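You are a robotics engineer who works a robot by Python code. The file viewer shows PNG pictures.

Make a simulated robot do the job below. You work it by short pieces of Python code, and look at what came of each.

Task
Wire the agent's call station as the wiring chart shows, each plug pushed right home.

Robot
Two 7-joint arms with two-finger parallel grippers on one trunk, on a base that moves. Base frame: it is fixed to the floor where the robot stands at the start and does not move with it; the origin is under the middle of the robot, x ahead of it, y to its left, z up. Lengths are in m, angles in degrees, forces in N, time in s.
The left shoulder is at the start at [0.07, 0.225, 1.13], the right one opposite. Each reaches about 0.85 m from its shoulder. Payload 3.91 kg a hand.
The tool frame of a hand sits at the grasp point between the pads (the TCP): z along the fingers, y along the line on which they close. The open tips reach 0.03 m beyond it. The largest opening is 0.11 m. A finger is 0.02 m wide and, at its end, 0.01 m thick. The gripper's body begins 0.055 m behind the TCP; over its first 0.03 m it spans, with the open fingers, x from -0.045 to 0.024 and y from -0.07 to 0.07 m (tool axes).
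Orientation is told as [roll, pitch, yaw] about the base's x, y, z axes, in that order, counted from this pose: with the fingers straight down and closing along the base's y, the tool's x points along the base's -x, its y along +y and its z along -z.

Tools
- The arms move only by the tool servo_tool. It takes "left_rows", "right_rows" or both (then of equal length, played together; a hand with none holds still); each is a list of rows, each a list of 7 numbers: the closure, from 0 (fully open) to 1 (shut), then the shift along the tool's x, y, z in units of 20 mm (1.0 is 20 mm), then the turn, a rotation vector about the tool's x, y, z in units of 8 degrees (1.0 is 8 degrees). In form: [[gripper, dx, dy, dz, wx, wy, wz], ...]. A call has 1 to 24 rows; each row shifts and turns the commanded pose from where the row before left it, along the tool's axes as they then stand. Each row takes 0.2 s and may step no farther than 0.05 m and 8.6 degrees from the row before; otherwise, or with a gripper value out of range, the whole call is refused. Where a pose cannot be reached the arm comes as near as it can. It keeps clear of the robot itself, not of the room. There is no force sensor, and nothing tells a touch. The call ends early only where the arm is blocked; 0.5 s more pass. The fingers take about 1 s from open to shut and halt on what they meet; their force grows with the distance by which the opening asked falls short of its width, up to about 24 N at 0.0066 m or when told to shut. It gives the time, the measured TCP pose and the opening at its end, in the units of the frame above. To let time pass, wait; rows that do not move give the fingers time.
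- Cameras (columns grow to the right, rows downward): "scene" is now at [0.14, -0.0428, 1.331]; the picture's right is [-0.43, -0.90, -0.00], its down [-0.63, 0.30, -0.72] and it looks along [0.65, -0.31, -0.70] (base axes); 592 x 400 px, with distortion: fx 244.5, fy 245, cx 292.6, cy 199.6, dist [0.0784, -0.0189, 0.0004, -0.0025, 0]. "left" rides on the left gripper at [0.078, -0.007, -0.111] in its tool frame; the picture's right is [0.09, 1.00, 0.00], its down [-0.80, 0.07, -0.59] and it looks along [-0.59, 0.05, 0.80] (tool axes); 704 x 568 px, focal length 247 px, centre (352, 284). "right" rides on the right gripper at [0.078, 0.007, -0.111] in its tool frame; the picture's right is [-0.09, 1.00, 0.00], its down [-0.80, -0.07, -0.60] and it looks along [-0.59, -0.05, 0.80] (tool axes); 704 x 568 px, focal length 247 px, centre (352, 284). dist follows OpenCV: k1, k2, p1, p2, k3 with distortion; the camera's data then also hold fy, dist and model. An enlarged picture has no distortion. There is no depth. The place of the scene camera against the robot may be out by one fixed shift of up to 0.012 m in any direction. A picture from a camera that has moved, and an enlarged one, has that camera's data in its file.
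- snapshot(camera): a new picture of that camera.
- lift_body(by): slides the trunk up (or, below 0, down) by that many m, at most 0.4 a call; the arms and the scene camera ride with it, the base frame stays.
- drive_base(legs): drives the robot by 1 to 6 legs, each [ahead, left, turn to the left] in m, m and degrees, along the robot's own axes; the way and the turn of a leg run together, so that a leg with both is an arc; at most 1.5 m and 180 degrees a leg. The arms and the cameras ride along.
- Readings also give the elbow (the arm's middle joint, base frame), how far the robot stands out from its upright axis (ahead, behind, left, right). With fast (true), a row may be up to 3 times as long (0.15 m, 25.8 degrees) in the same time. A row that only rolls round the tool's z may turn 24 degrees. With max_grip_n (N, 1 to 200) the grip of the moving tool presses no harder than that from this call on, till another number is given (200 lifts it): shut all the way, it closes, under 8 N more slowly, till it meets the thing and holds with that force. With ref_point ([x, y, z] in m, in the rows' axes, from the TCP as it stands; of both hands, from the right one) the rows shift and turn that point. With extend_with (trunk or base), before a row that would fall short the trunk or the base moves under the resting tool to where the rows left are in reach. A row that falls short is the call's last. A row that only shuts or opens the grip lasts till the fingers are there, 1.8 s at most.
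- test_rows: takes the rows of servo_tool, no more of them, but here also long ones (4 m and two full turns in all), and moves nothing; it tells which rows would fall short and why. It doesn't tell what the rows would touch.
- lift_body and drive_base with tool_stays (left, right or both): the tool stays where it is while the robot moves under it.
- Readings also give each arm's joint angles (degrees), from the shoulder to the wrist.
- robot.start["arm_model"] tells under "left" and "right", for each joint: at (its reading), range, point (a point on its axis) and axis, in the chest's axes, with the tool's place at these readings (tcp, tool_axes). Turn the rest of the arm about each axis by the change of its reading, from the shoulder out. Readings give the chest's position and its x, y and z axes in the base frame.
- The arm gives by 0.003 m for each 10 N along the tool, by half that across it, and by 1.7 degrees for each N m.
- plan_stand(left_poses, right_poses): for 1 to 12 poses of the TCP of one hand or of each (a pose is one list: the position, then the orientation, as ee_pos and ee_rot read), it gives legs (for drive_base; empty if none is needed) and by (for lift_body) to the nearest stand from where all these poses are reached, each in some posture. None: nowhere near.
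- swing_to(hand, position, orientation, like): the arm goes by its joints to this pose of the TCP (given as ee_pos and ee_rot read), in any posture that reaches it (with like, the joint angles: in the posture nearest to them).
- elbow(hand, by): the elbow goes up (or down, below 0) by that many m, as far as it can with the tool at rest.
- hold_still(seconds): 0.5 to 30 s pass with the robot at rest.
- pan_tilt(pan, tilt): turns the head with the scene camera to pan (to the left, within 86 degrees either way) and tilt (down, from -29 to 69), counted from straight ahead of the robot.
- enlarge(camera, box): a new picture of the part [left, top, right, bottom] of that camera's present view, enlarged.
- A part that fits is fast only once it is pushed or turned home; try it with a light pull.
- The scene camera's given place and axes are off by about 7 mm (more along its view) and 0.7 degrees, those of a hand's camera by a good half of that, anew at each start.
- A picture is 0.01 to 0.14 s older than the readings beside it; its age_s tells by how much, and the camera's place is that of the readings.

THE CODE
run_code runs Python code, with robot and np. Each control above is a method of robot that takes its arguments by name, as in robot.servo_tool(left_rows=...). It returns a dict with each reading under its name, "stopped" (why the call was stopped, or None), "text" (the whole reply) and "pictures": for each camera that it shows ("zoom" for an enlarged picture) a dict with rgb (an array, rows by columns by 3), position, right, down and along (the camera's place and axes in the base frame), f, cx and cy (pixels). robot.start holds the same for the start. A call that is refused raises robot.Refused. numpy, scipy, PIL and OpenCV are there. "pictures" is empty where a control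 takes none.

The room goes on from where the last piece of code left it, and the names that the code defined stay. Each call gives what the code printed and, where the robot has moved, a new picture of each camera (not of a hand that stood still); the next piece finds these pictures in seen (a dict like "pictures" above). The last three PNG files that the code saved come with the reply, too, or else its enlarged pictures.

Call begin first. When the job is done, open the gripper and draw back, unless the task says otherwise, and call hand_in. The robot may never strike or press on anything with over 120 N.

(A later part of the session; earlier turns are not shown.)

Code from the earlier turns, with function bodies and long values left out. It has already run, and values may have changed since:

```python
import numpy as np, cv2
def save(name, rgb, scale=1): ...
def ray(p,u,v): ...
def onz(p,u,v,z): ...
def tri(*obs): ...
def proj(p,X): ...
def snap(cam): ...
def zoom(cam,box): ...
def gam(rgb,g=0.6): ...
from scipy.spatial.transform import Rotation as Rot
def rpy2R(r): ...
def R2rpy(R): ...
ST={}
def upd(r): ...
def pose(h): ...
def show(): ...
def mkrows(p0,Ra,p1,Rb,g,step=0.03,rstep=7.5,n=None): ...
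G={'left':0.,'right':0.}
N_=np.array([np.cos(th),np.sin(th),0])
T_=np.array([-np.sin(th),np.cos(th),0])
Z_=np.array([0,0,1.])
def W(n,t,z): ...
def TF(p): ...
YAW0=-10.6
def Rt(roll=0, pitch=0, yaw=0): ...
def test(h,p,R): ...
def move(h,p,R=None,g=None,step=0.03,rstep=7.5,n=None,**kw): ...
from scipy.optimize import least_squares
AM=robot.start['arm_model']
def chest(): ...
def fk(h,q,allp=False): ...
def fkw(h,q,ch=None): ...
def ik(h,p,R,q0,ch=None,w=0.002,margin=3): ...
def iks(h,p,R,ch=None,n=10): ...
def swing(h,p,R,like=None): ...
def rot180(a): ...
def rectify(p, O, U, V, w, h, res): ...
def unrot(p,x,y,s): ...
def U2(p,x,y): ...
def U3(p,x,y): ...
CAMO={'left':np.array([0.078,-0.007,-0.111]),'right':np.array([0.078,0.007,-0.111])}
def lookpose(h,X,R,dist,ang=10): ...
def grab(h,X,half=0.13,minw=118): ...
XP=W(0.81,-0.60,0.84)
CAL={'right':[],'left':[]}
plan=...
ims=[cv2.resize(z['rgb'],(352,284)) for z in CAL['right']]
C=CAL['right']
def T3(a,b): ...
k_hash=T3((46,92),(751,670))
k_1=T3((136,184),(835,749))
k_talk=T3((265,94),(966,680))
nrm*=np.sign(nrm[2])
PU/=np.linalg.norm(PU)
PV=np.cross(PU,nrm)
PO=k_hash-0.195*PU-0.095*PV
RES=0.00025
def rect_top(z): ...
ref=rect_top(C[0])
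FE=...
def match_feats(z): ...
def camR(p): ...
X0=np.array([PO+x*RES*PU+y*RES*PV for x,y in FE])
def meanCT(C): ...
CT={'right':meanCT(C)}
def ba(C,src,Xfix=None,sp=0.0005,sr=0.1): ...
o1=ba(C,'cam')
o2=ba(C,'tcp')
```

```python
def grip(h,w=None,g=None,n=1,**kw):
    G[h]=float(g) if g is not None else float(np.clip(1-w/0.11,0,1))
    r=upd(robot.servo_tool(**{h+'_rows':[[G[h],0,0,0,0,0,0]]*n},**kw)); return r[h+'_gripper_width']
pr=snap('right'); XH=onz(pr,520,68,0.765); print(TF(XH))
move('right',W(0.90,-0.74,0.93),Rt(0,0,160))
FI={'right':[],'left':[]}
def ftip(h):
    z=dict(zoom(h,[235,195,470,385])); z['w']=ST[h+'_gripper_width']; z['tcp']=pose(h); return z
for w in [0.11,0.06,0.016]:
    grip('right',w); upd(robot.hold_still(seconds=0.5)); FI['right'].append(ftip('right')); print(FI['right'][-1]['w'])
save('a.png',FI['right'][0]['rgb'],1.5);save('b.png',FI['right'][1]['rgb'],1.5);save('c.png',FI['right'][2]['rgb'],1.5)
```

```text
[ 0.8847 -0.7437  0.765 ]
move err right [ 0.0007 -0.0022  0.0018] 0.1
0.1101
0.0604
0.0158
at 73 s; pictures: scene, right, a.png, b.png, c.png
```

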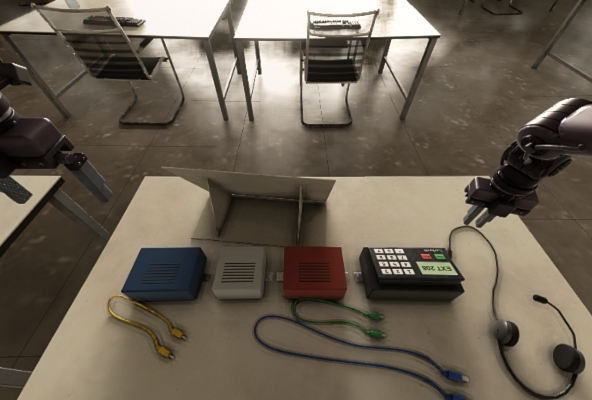

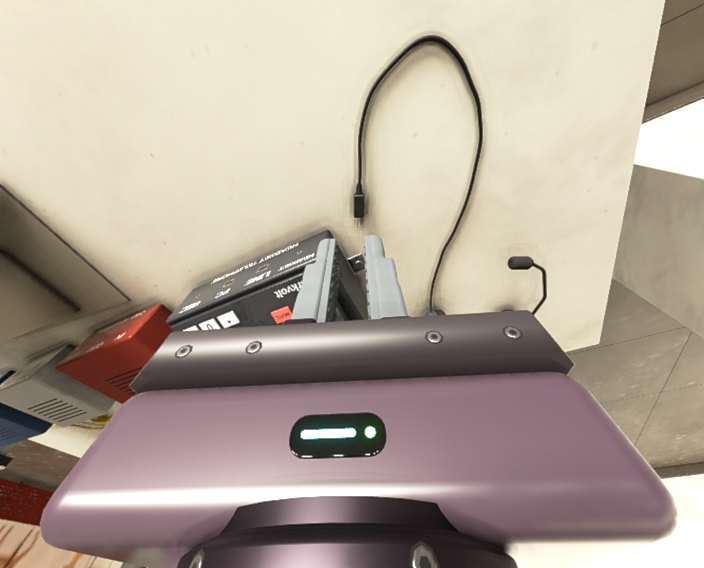

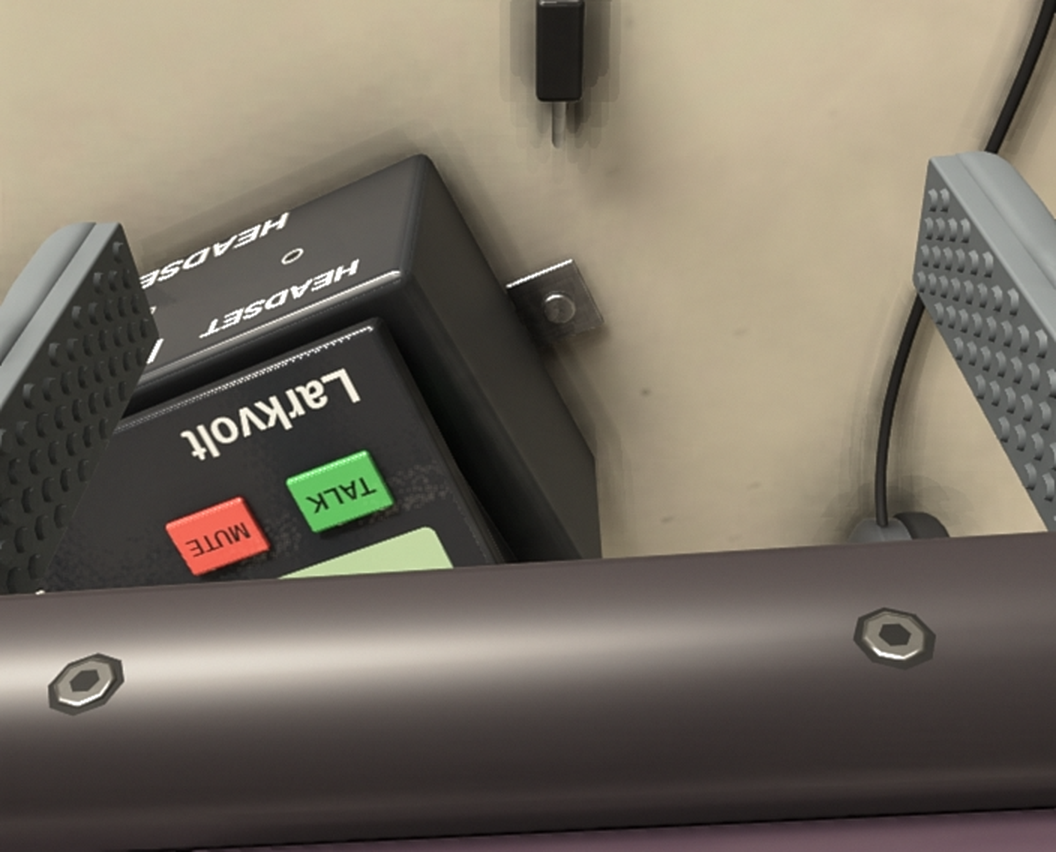

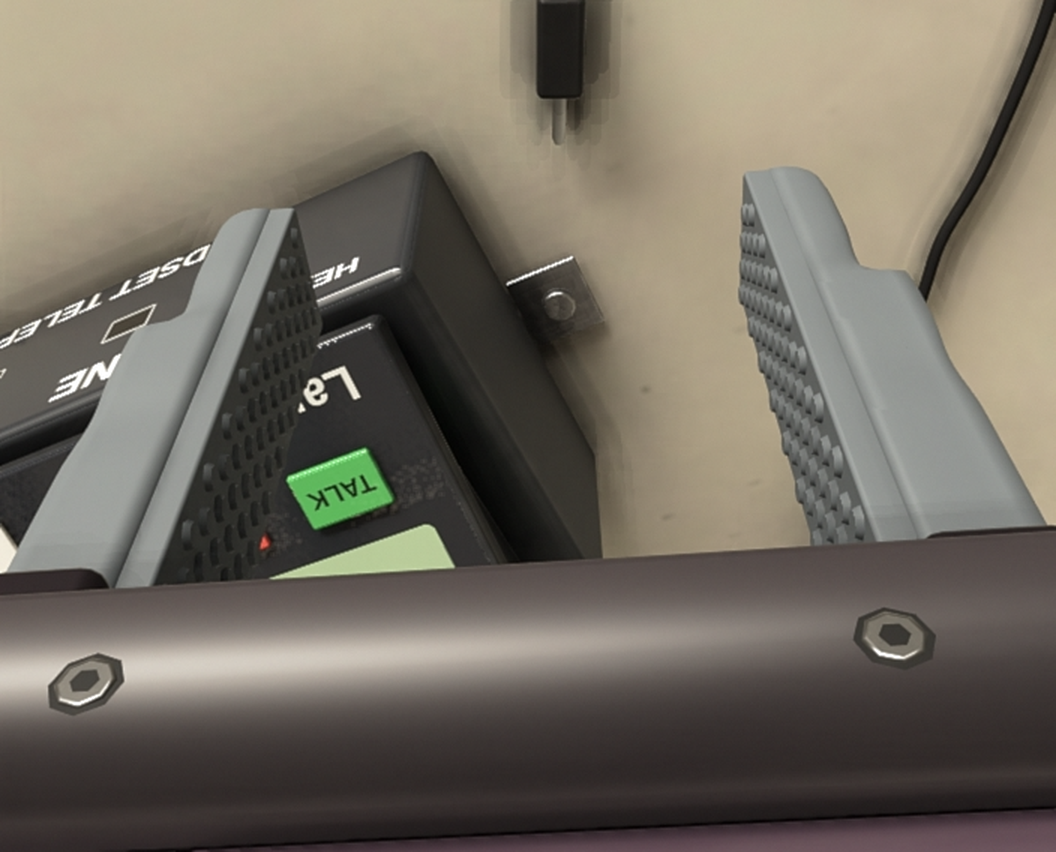

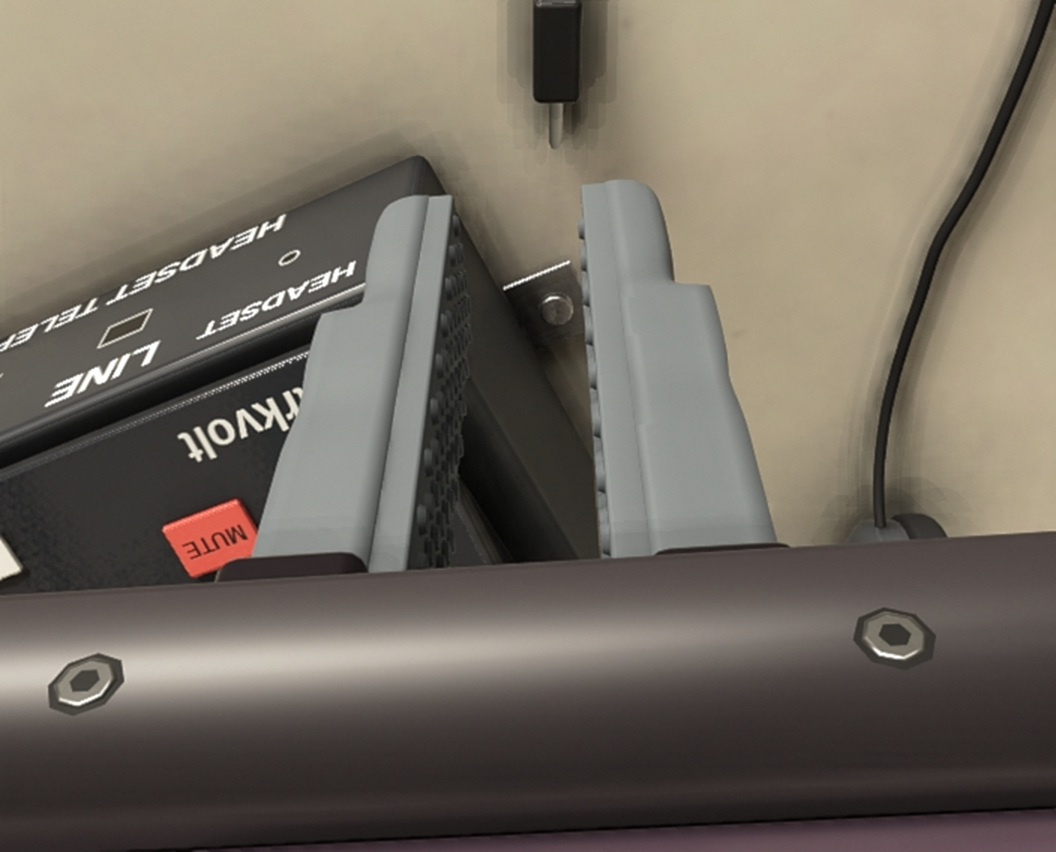

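```python
DC={'right':((o1[0]+o2[0])/2,Rot.from_matrix([o1[1],o2[1]]).mean().as_matrix())}
def camT(h):
    t,R=CT[h]; dt,dR=DC[h]; return t+R@dt,R@dR
def toolpic(z,h,ct=None):
    t,R=ct or camT(h); return dict(position=t,right=R[:,0],down=R[:,1],along=R[:,2],f=z['f'],cx=z['cx'],cy=z['cy'],rgb=z['rgb'])
def finger_tri(h,obs,sgn,ct=None):
    oo=[]
    for z,(u,v) in zip(FI[h],obs):
        p=toolpic(z,h,ct); p['position']=p['position']-np.array([0,sgn*z['w']/2,0]); oo.append((p,u/1.5,v/1.5))
    return tri(*oo)
for ct in [None,CT['right']]:
    print('L near',finger_tri('right',[(121,223),(294,208),(453,195)],-1,ct))
    print('R near',finger_tri('right',[(929,157),(744,173),(582,185)],1,ct))
    print('L far',finger_tri('right',[(160,338),(321,330)],-1,ct))
    print('R far',finger_tri('right',[(914,288),(739,297)],1,ct))
# repeatability of calls
def shot(): return cv2.cvtColor(zoom('right',[300,150,418,245])['rgb'],cv2.COLOR_RGB2GRAY).astype(np.float32)
a0=shot()
def shift(a0,a):
    T=a0[200:440,290:420]; m=cv2.matchTemplate(a,T,cv2.TM_CCOEFF_NORMED); _,_,_,(x,y)=cv2.minMaxLoc(m); return np.array([x-290,y-200])*0.28/1480*1e3
for i in range(6):
    upd(robot.servo_tool(right_rows=[[G['right'],0,0,0,0,0,0]])); print(shift(a0,shot()),TF(pose('right')[0]),ST['right_ee_rot'],ST['right_joint angles'],ST['chest position'])
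for i in range(3):
    upd(robot.hold_still(seconds=1)); print('hold',shift(a0,shot()),TF(pose('right')[0]))
save('a.png',a0)
```

```text
L near (array([ 0.0089, -0.0008,  0.0302]), [0.0002, 0.0001, 0.0002])
R near (array([0.0091, 0.0013, 0.0304]), [0.0002, 0.0001, 0.0001])
L far (array([-0.0116, -0.0012,  0.0311]), [0.0002, 0.0002])
R far (array([-0.009 ,  0.0006,  0.027 ]), [0.0002, 0.0002])
L near (array([ 0.0107, -0.0009,  0.0291]), [0.0001, 0.0001, 0.0001])
R near (array([0.0106, 0.0012, 0.0291]), [0.0001, 0.0001, 0.0001])
L far (array([-0.0098, -0.0014,  0.03  ]), [0.0003, 0.0003])
R far (array([-0.0076,  0.0004,  0.0257]), [0.0003, 0.0003])
[0. 0.] [ 0.9009 -0.7427  0.9313] [0.2, 0.1, 149.4] [-61.1, 130.7, 26.7, 77.6, -53.2, 25.6, -43.7] [0.3268, -0.3468, 1.2501]
[0. 0.] [ 0.9009 -0.7427  0.9313] [0.2, 0.1, 149.4] [-61.1, 130.7, 26.7, 77.6, -53.2, 25.6, -43.7] [0.3268, -0.3468, 1.2501]
[0. 0.] [ 0.9009 -0.7427  0.9313] [0.2, 0.1, 149.4] [-61.1, 130.7, 26.7, 77.6, -53.2, 25.6, -43.7] [0.3268, -0.3468, 1.2501]
[0. 0.] [ 0.9009 -0.7427  0.9313] [0.2, 0.1, 149.4] [-61.1, 130.7, 26.7, 77.6, -53.2, 25.6, -43.7] [0.3268, -0.3468, 1.2501]
[0. 0.] [ 0.9009 -0.7427  0.9313] [0.2, 0.1, 149.4] [-61.1, 130.7, 26.7, 77.6, -53.2, 25.6, -43.7] [0.3268, -0.3468, 1.2501]
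[0. 0.] [ 0.9009 -0.7427  0.9313] [0.2, 0.1, 149.4] [-61.1, 130.7, 26.7, 77.6, -53.2, 25.6, -43.7] [0.3268, -0.3468, 1.2501]
hold [0. 0.] [ 0.9009 -0.7427  0.9313]
hold [0. 0.] [ 0.9009 -0.7427  0.9313]
hold [0. 0.] [ 0.9009 -0.7427  0.9313]
at 78 s; pictures: scene, a.png
```

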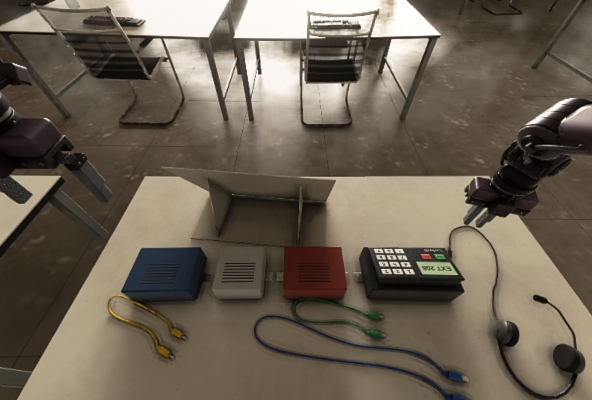

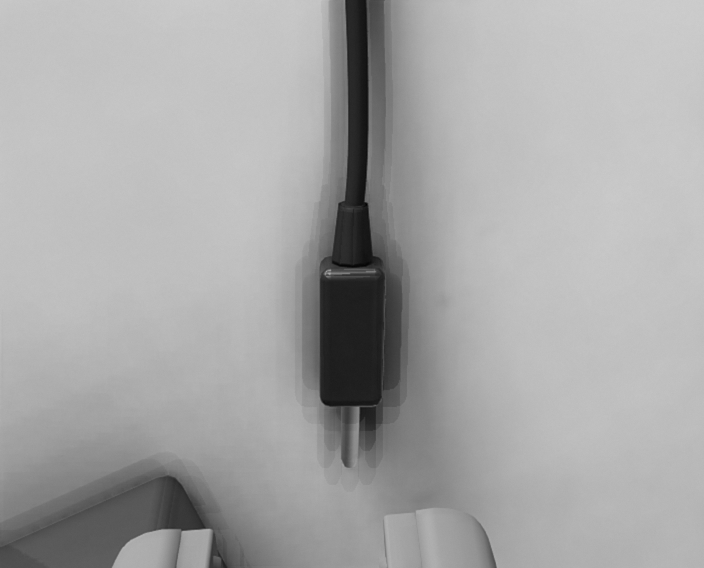

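```python
def basepose(z):
    tp,R=z['tcp']; t,Rc=CT[z['hand']]
    return (z['position']+tp+R@t)/2, Rot.from_matrix([camR(z),R@Rc]).mean().as_matrix()
def ba2(h,C,fing,Xfix=None,sp=0.00035,sr=0.05):
    base=[basepose(z) for z in C]; nv=len(C); nX=len(FE); t0,Rc0=CT[h]
    def f(x):
        dt=x[:3]; dR=Rot.from_rotvec(x[3:6]).as_matrix(); X=X0+x[6:6+3*nX].reshape(-1,3) if Xfix is None else Xfix; pv=x[6+3*nX:].reshape(-1,6); res=[]
        for k,z in enumerate(C):
            p,R=base[k]; R2=Rot.from_rotvec(pv[k,3:]).as_matrix()@R; p2=p+pv[k,:3]+R2@dt; R2=R2@dR
            ids=list(z['ft']); c=(X[ids]-p2)@R2; uv=c[:,:2]/c[:,2:]*z['f']+[z['cx'],z['cy']]
            res.append((uv-np.array([z['ft'][i] for i in ids])).ravel()/0.15)
        ct=(t0+Rc0@dt,Rc0@dR); m=(finger_tri(h,fing[0],-1,ct)[0]+finger_tri(h,fing[1],1,ct)[0])/2
        res+= [pv[:,:3].ravel()/sp,pv[:,3:].ravel()/np.radians(sr),x[:3]/0.004,x[3:6]/np.radians(0.5),x[6:6+3*nX]/0.1,(m-[0.010,0,0.030])/[0.0005,0.0002,0.0005]]
        return np.concatenate(res)
    s=least_squares(f,np.zeros(6+3*nX+6*nv),x_scale=1e-3); x=s.x; pv=x[6+3*nX:].reshape(-1,6)
    print('dt mm',x[:3]*1e3,'dR deg',np.degrees(x[3:6]),'pos rms',pv[:,:3].std(0)*1e3,'rot',np.degrees(pv[:,3:].std(0)),'finger',s.fun[-3:])
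    return x[:3],Rot.from_rotvec(x[3:6]).as_matrix(),X0+x[6:6+3*nX].reshape(-1,3),pv
o=ba2('right',C,[[(121,223),(294,208),(453,195)],[(929,157),(744,173),(582,185)]])
DC['right']=o[:2]; XT=o[2]; print(camT('right')[0],TF(XT[[0,11,12]]))
def fix(z):
    p,R=basepose(z); dt,dR=DC[z['hand']]; p=p+R@dt; R=R@dR
    q=dict(z); q['raw']=z; q.update(position=p,right=R[:,0],down=R[:,1],along=R[:,2]); return q
def setpose(z,p,R):
    q=dict(z); q.update(position=p,right=R[:,0],down=R[:,1],along=R[:,2]); return q
def pnp(z,X,uv,sp=0.0005,sr=0.07,spx=0.2):
    p0=z['position'];R0_=camR(z); X=np.array(X);uv=np.array(uv)
    def f(x):
        R=Rot.from_rotvec(x[3:]).as_matrix()@R0_; c=(X-p0-x[:3])@R
        return np.r_[((c[:,:2]/c[:,2:]*z['f']+[z['cx'],z['cy']]-uv)/spx).ravel(),x[:3]/sp,x[3:]/np.radians(sr)]
    s=least_squares(f,np.zeros(6),x_scale=1e-3,loss='soft_l1',f_scale=2.5); x=s.x
    q=setpose(z,p0+x[:3],Rot.from_rotvec(x[3:]).as_matrix()@R0_); q['fit']=(len(X),round(float(np.sqrt(np.mean(s.fun[:-6]**2))*spx),2),(TF(x[:3])*1e3).round(2),np.degrees(x[3:]).round(2)); return q
def pnp_top(z):
    ft=match_feats(z); ids=list(ft)
    return pnp(z,XT[ids],[ft[i] for i in ids]) if len(ids)>=4 else z
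def look(h,X,half=0.02): return fix(grab(h,X,half))
grip('right',0.11)
XF=W(0.875,-0.595,0.80); FV=[];HV=[]
XH=W(0.888,-0.744,0.768)
for p,R in [(W(0.90,-0.60,0.90),Rt(0,0,180)),(W(0.90,-0.56,0.92),Rt(0,0,205)),(W(0.89,-0.66,0.91),Rt(0,0,150))]:
    t=test('right',p,R); print(t[:80])
    if not t.startswith('every'): continue
    move('right',p,R); upd(robot.hold_still(seconds=0.5))
    z=pnp_top(look('right',XF,0.125)); print(z.get('fit')); FV.append(z); HV.append(look('right',XH))
save('a.png',np.hstack([z['rgb'] for z in FV[:2]]));save('b.png',np.hstack([FV[2]['rgb'],HV[0]['rgb']]));save('c.png',np.hstack([z['rgb'] for z in HV[1:]]))
```

```text
dt mm [0.3471 0.7612 1.5393] dR deg [ 0.0306 -0.0097 -0.2625] pos rms [0.2953 0.2918 0.3906] rot [0.0422 0.026  0.0425] finger [-1.6526  0.8808 -0.1807]
[ 0.0767  0.0074 -0.1107] [[ 0.7862 -0.5671  0.8592]
 [ 0.8498 -0.5133  0.8423]
 [ 0.7992 -0.6668  0.8536]]
every row is in reach
(9, 0.06, array([-0.61,  0.83, -0.41]), array([ 0.07, -0.01,  0.  ]))
every row is in reach
(14, 0.04, array([-0.36,  0.93, -0.12]), array([ 0.09, -0.01, -0.01]))
every row is in reach
(9, 0.06, array([-0.34,  0.57, -0.4 ]), array([-0.  ,  0.02, -0.07]))
at 87 s; pictures: scene, right, a.png, b.png, c.png
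```

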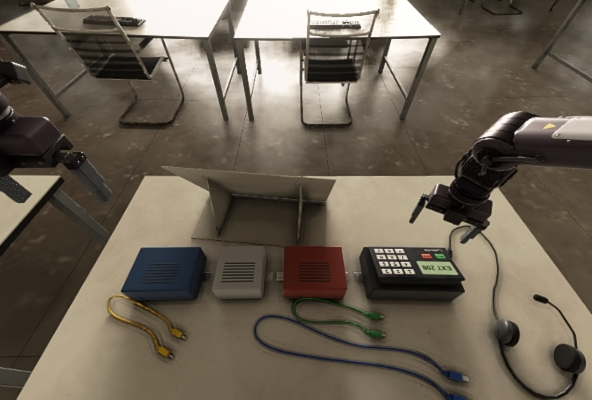

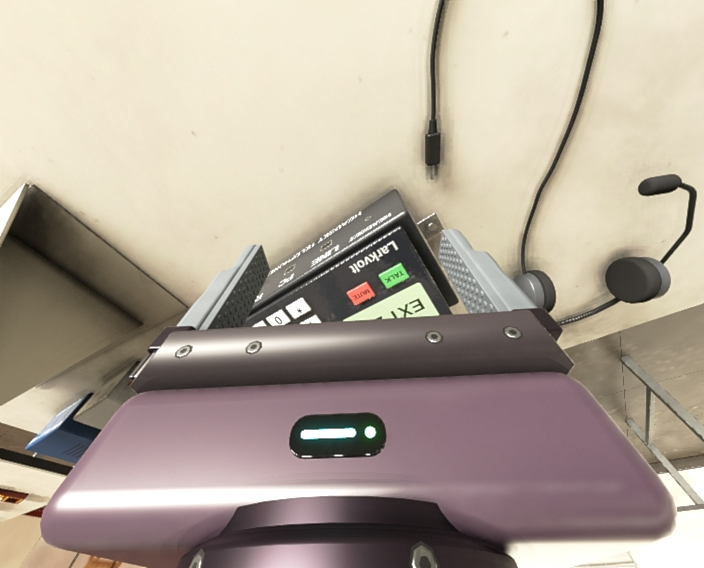

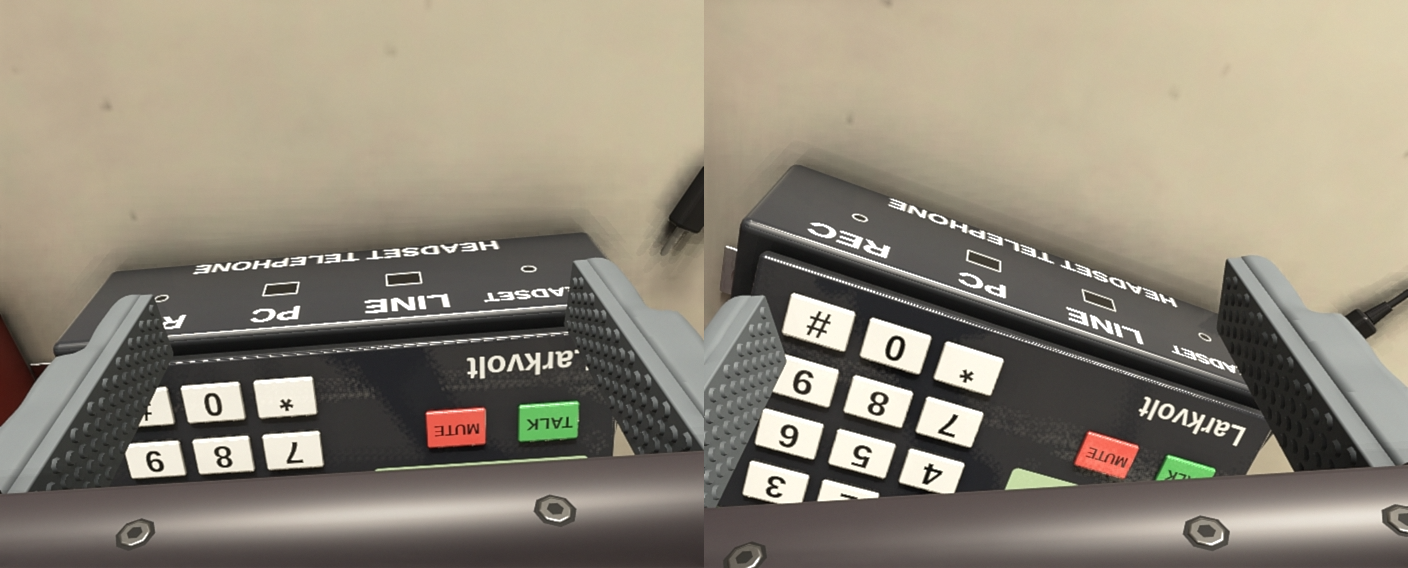

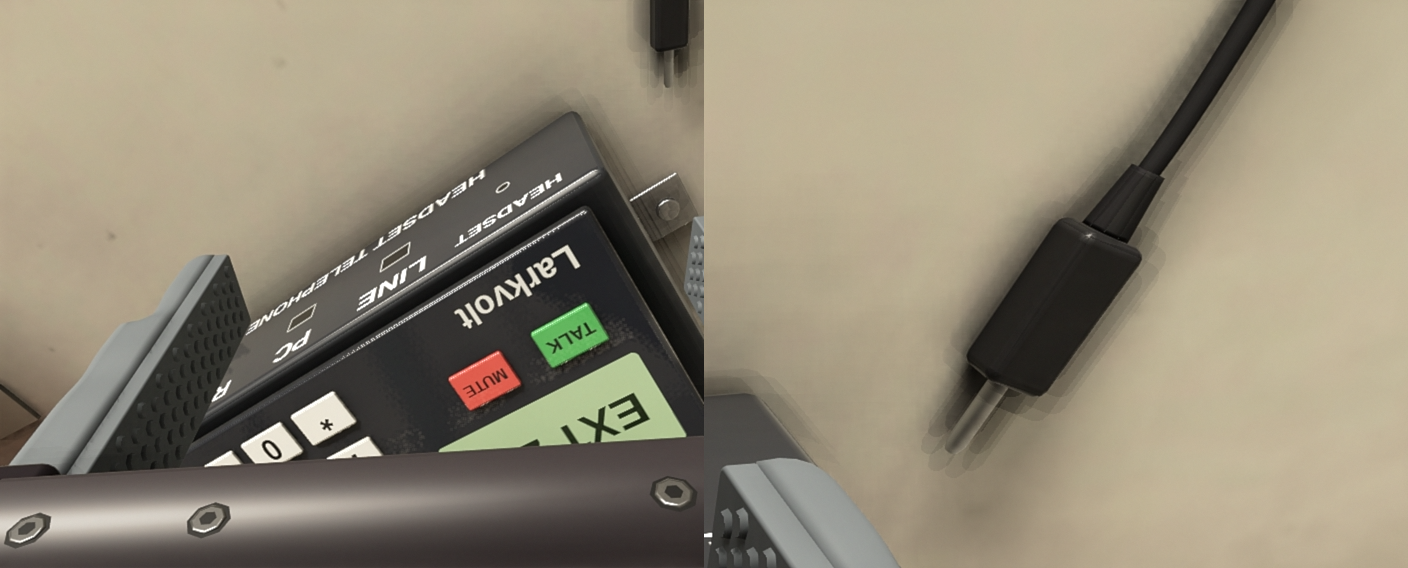

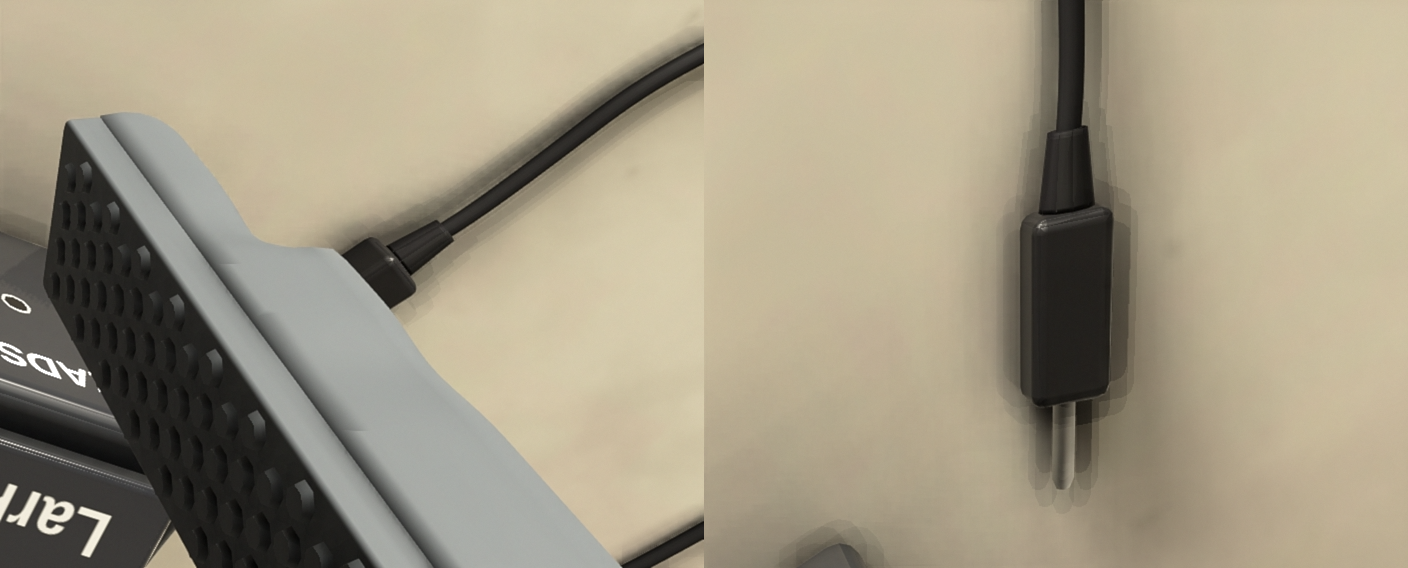

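```python
def tri_n(name,*o):
    X,e=tri(*o); print(name,TF(X),e); return X
sH=tri_n('HEADSET',(FV[0],529,268.5),(FV[1],1205-704,337),(FV[2],502.5,187))
sL=tri_n('LINE',(FV[0],403.5,278.5),(FV[1],1098-704,300.5),(FV[2],395.5,257))
sP=tri_n('PC',(FV[0],280.5,289),(FV[1],983-704,261),(FV[2],301.5,318))
sR=tri_n('REC',(FV[0],161,298),(FV[1],860-704,217.5))
tri_n('pin tip',(HV[0],950-704,451),(HV[2],1063-704,488))
tri_n('tail',(HV[0],1147-704,172),(HV[1],447,231),(HV[2],1070-704,130))
tri_n('top rear L',(HV[0],1089-704,236),(HV[2],1040-704,227))
tri_n('top rear R',(HV[0],1139-704,257),(HV[2],1109-704,215))
tri_n('spot',(FV[0],107,105),(FV[1],850-704,119))
tri_n('spot2',(FV[0],391,51),(FV[1],1175-704,94),(FV[2],280,63))
class Face:
    def __init__(s,t0,t1,n0,yaw=0,z0=0.755,z1=0.835,res=0.0002):
        s.res=res; s.w=t1-t0; s.h=z1-z0; s.tm=(t0+t1)/2; s.z1=z1; s.set(n0,yaw); s.feat=[]
    def set(s,n0,yaw):
        s.n0=n0; s.yaw=yaw; c,sn=np.cos(np.radians(yaw)),np.sin(np.radians(yaw))
        s.N=c*N_+sn*T_; s.U=-sn*N_+c*T_; s.V=-Z_; s.O=W(n0,s.tm,s.z1)-s.U*s.w/2
    def rect(s,z,color=False):
        im=rectify(z,s.O,s.U,s.V,s.w,s.h,s.res)
        return im if color else cv2.cvtColor(im,cv2.COLOR_RGB2GRAY)
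    def X(s,x,y): return s.O+x*s.res*s.U+y*s.res*s.V
    def hit(s,z,u,v):
        o,d=ray(z,u,v); return o+d*((s.O-o)@s.N)/(d@s.N)
FP=Face(-0.71,-0.48,0.875)
save('a.png',np.vstack([FP.rect(z,True) for z in FV]))
```

```text
HEADSET [ 0.8718 -0.6641  0.7971] [0.0001, 0.0, 0.0]
LINE [ 0.8715 -0.6141  0.7965] [0.0001, 0.0001, 0.0001]
PC [ 0.8715 -0.564   0.7966] [0.0, 0.0, 0.0]
REC [ 0.8721 -0.5144  0.7971] [0.0, 0.0]
pin tip [ 0.8591 -0.7318  0.7684] [0.0001, 0.0001]
tail [ 0.9038 -0.7524  0.7685] [0.0003, 0.0003, 0.0002]
top rear L [ 0.8961 -0.7433  0.7729] [0.0001, 0.0001]
top rear R [ 0.8918 -0.7521  0.7727] [0.0002, 0.0002]
spot [ 0.9289 -0.5143  0.8136] [0.02, 0.02]
spot2 [ 0.9478 -0.6152  0.7617] [0.0001, 0.0001, 0.0001]
at 87 s; pictures: a.png
```

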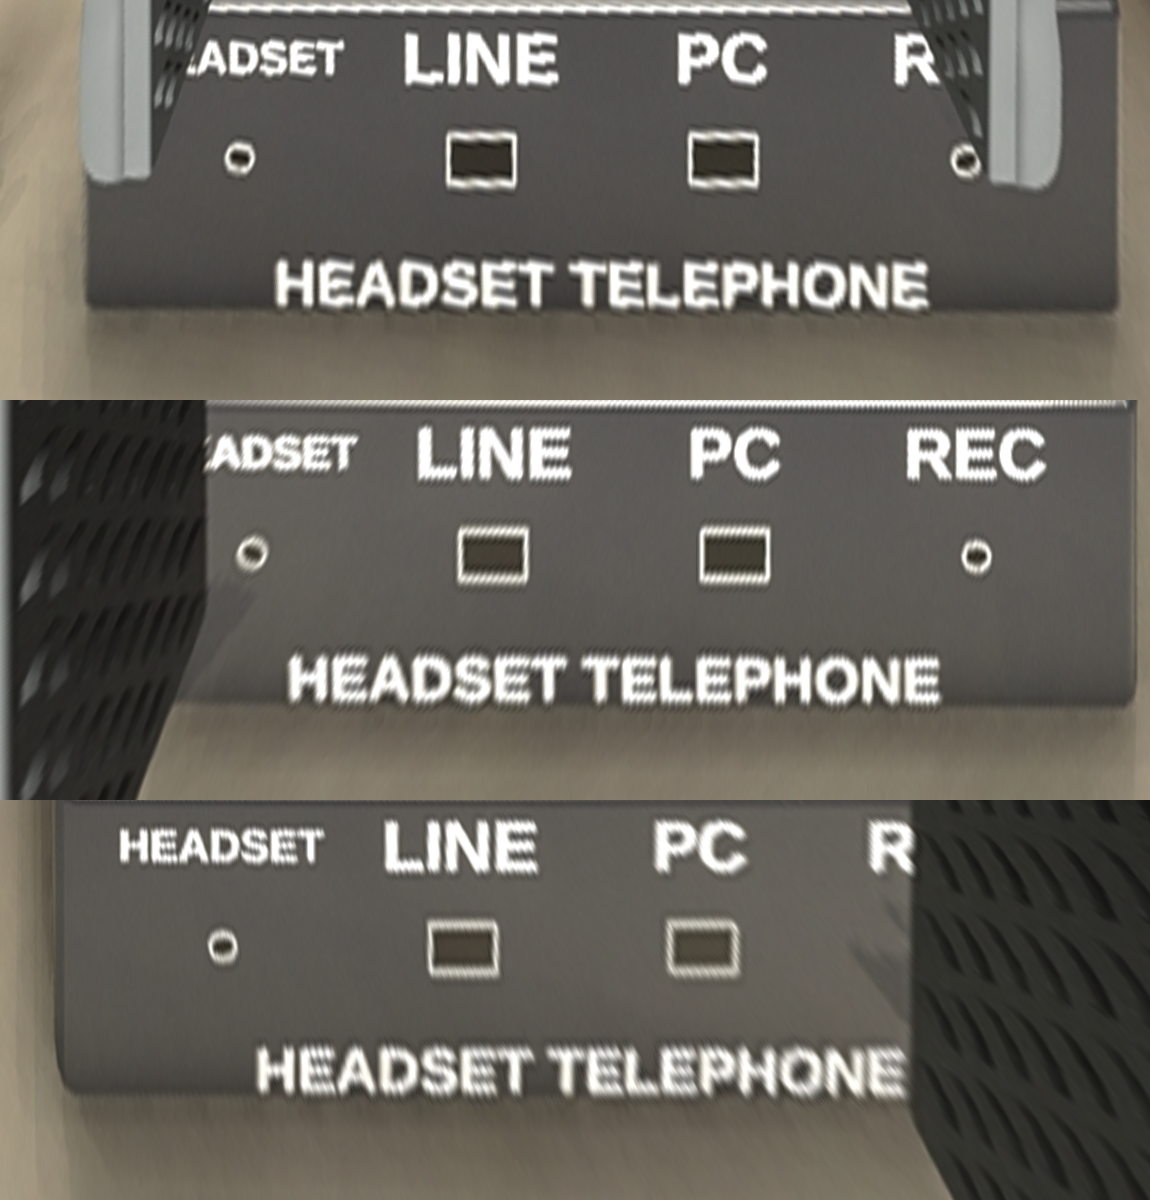

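```python
def subpix(m,a,b):
    da=0.5*(m[b,a-1]-m[b,a+1])/(m[b,a-1]-2*m[b,a]+m[b,a+1]); db=0.5*(m[b-1,a]-m[b+1,a])/(m[b-1,a]-2*m[b,a]+m[b+1,a]); return a+da,b+db
def prep(g): return cv2.GaussianBlur(g.astype(np.float32),(0,0),sigmaX=1.5,sigmaY=2.5)
def face_add(F,z,lst):
    g=prep(F.rect(z))
    for x,y,hw,hh in lst: F.feat.append(dict(x=x,y=y,hw=hw,hh=hh,T=g[y-hh:y+hh+1,x-hw:x+hw+1].copy(),X=F.X(x,y)))
def face_match(F,z,s=22,thr=0.9):
    im=F.rect(z); g=prep(im); out=[]
    for i,f in enumerate(F.feat):
        x,y,hw,hh=f['x'],f['y'],f['hw'],f['hh']; x0=max(0,x-hw-s);y0=max(0,y-hh-s)
        m=cv2.matchTemplate(g[y0:y+hh+s+1,x0:x+hw+s+1],f['T'],cv2.TM_CCOEFF_NORMED); _,mx,_,(a,b)=cv2.minMaxLoc(m)
        if mx<thr or a in(0,m.shape[1]-1) or b in (0,m.shape[0]-1): continue
        if (im[y0+b:y0+b+2*hh+1,x0+a:x0+a+2*hw+1]==0).mean()>0.02: continue
        a,b=subpix(m,a,b); out.append((i,proj(z,F.X(x0+a+hw,y0+b+hh))[0],(x0+a+hw-x,y0+b+hh-y),mx))
    return out
FP=Face(-0.71,-0.48,0.8717,z1=0.84)
save('a.png',np.vstack([FP.rect(z,True) for z in FV]))
tipH=W(0.8591,-0.7318,0.7684); tailH=W(0.9038,-0.7524,0.7685); ax=(tailH-tipH)/np.linalg.norm(tailH-tipH)
for n,(u,v,zz) in dict(ft=(1070-704,403,0.774),rt=(1073-704,213,0.774),fl=(1032-704,396,0.774),fr=(1109-704,385,0.774)).items():
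    X=onz(HV[2],u,v,zz); print(n,(X-tipH)@ax,(X-tipH)@np.cross(Z_,ax))
def Rax(ax):
    # tool x along the cable, fingers down
    x=np.array([ax[0],ax[1],0]); x/=np.linalg.norm(x); z=-Z_; return np.array([x,np.cross(z,x),z]).T
gp=tipH+ax*0.027; gp[2]=0.7935
grip('right',0.036)
print(test('right',gp+Z_*0.05,Rax(ax)))
move('right',gp+Z_*0.10,Rax(ax)); move('right',gp+Z_*0.035,Rax(ax))
z=look('right',tipH+ax*0.027); save('b.png',z['rgb'])
```

```text
ft 0.013945842921707014 0.0005979186195563047
rt 0.039377233743369884 0.0006356316318423468
fl 0.01595844760461264 0.006342452049634199
fr 0.015483344050727932 -0.005208016142535688
right hand would fall short: row 2 (row 2: joint 1, 2 at its end (1 is at the shoulder); short by 0.008 m and 0.0 degrees; another posture of the arm reaches the last pose; with extend_with the robot looks for a place from which the rows are in reach)
move err right [-0.0003  0.0003  0.0196] 0.28
at 91 s; pictures: scene, right, a.png, b.png
```

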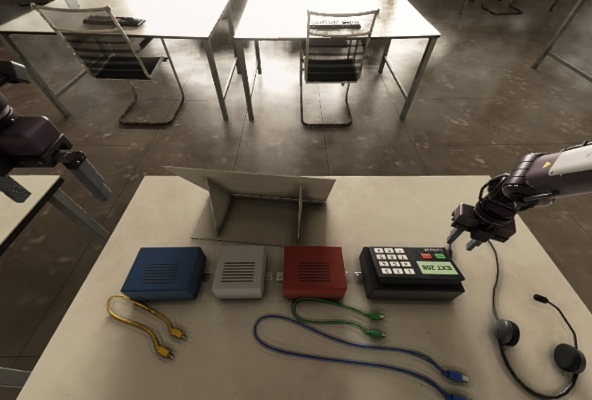

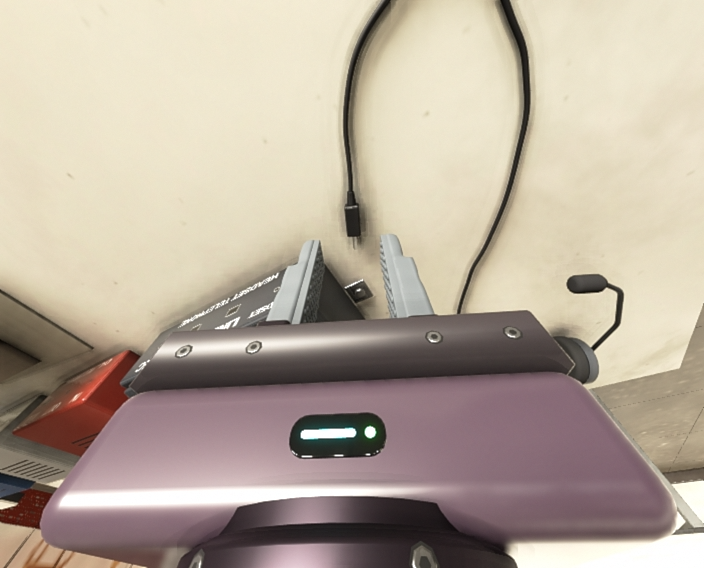

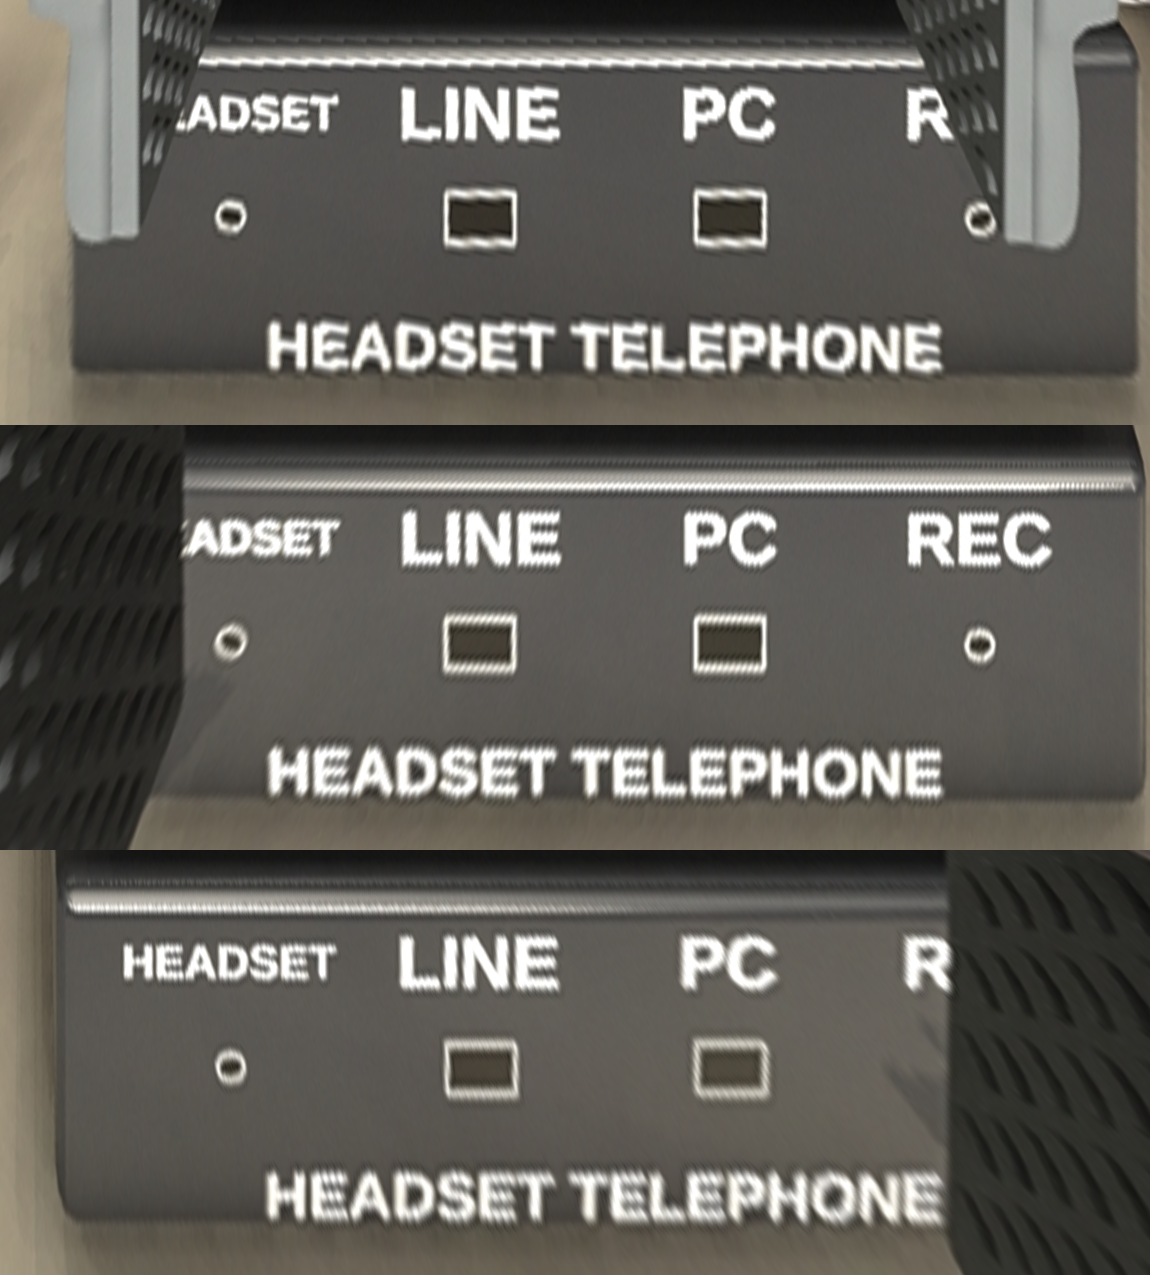

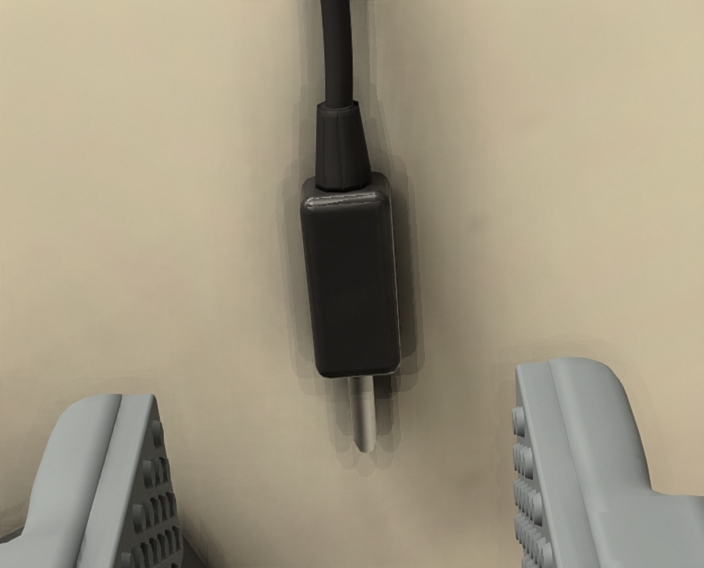

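```python
face_add(FP,FV[1],[(262,113,40,22),(310,113,32,22),(430,114,38,32),(520,114,42,32),(705,114,30,32),(752,114,32,32),(935,114,36,32),(1010,114,45,32),(231,216,24,24),(480,218,44,38),(730,218,44,38),(980,219,24,24)]+[(x,346,40,30) for x in (300,380,460,540,620,700,780,850,905)])
face_add(FP,FV[2],[(160,113,42,22)])
for z in FV:
    m=face_match(FP,z); print(len(m),np.mean([a[2] for a in m],0),np.std([a[2] for a in m],0))
SOCK={'HEADSET':FP.X(231,216.5),'LINE':FP.X(480.5,218),'REC':FP.X(980,219)}
print({k:TF(v) for k,v in SOCK.items()})
def chestat(n,t,z,yaw=0):
    return W(n,t,z), Rot.from_euler('z',YAW0+yaw,degrees=True).as_matrix()
def marg(h,q):
    rg=np.array(AM[h]['range']); return np.minimum(q-rg[:,0],rg[:,1]-q).min()
QR=np.array([-45,135,25,90,-58,30,-50.]); QL=np.array([-45,135,30,90,-60,30,-50.])
print(TF(ST['chest position']))
for cz in [1.2,1.13,1.05,0.98]:
  for cn in [0.385,0.45]:
    out=[]
    for p,R in [(gp,Rax(ax)),(W(0.91,-0.664,0.822),Rt(0,0,180))]:
        q,e,ea=ik('right',p,R,QR,chestat(cn,-0.281,cz),margin=0.5); out.append((q.round(0),round(e,4),round(marg('right',q))))
    print(cz,cn,out)
```

```text
19 [-0.6863 -0.0987] [0.4768 0.3739]
21 [0.0005 0.    ] [0.0044 0.0016]
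19 [-1.6069 -0.4319] [1.2195 0.319 ]
{'HEADSET': array([ 0.8717, -0.6638,  0.7967]), 'LINE': array([ 0.8717, -0.6139,  0.7964]), 'REC': array([ 0.8717, -0.514 ,  0.7962])}
[ 0.3841 -0.2835  1.2489]
1.2 0.385 [(array([-65., 146.,  -2.,  81., -12.,  29., -14.]), np.float64(0.0066), 1), (array([-65., 146.,  14.,  82., -30.,  27., -40.]), np.float64(0.0003), 1)]
1.2 0.45 [(array([-61., 127.,  11.,  90., -35.,  17., -32.]), np.float64(0.0), 5), (array([-61., 132.,  20.,  96., -41.,  15., -47.]), np.float64(0.0), 5)]
1.13 0.385 [(array([-58., 132.,  17.,  81., -44.,  27., -34.]), np.float64(0.0), 8), (array([-59., 138.,  26.,  85., -50.,  26., -51.]), np.float64(0.0), 7)]
1.13 0.45 [(array([-46., 123.,   9.,  96., -47.,  19., -36.]), np.float64(0.0), 20), (array([-48., 130.,  20., 101., -51.,  19., -49.]), np.float64(0.0), 17)]
1.05 0.385 [(array([-46., 132.,  16.,  84., -54.,  31., -38.]), np.float64(0.0), 15), (array([-48., 138.,  26.,  87., -59.,  32., -54.]), np.float64(0.0), 9)]
1.05 0.45 [(array([-30., 124.,   5.,  99., -56.,  24., -38.]), np.float64(0.0), 23), (array([-35., 130.,  18., 103., -59.,  26., -51.]), np.float64(0.0), 17)]
0.98 0.385 [(array([-37., 135.,  14.,  84., -61.,  37., -41.]), np.float64(0.0), 12), (array([-40., 141.,  24.,  86., -64.,  39., -57.]), np.float64(0.0), 6)]
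0.98 0.45 [(array([-20., 129.,   3., 100., -61.,  32., -39.]), np.float64(0.0), 18), (array([-26., 134.,  17., 102., -64.,  35., -53.]), np.float64(0.0), 13)]
at 91 s; pictures: none, as the robot has not moved
```

```python
move('right',gp+Z_*0.13,Rax(ax))
R=Rt(0,0,-110)@Rot.from_euler('y',-45,degrees=True).as_matrix(); p=W(0.68,0.12,1.05)
t=test('left',p,R); print(t)
if not t.startswith('every'):
    R=Rt(0,0,-110)@Rot.from_euler('y',-25,degrees=True).as_matrix(); t=test('left',p,R); print(t)
if t.startswith('every'): move('left',p,R)
pl=snap('left'); im=np.ascontiguousarray(pl['rgb']).copy()
c=np.array(ST['chest position'])
for dn in [0,0.1,0.2]:
    for dz in [-0.1,-0.2,-0.3,-0.4]:
        u,v=proj(pl,c+dn*N_+dz*Z_)[0]; cv2.circle(im,(int(u),int(v)),3,(0,255,0),-1); cv2.putText(im,f'{dn},{dz}',(int(u)+3,int(v)),0,0.35,(255,255,0),1)
save('a.png',im,1.5)
```

```text
every row is in reach
move err left [0.     0.0022 0.0016] 0.25
at 94 s; pictures: scene, right, left, a.png
```

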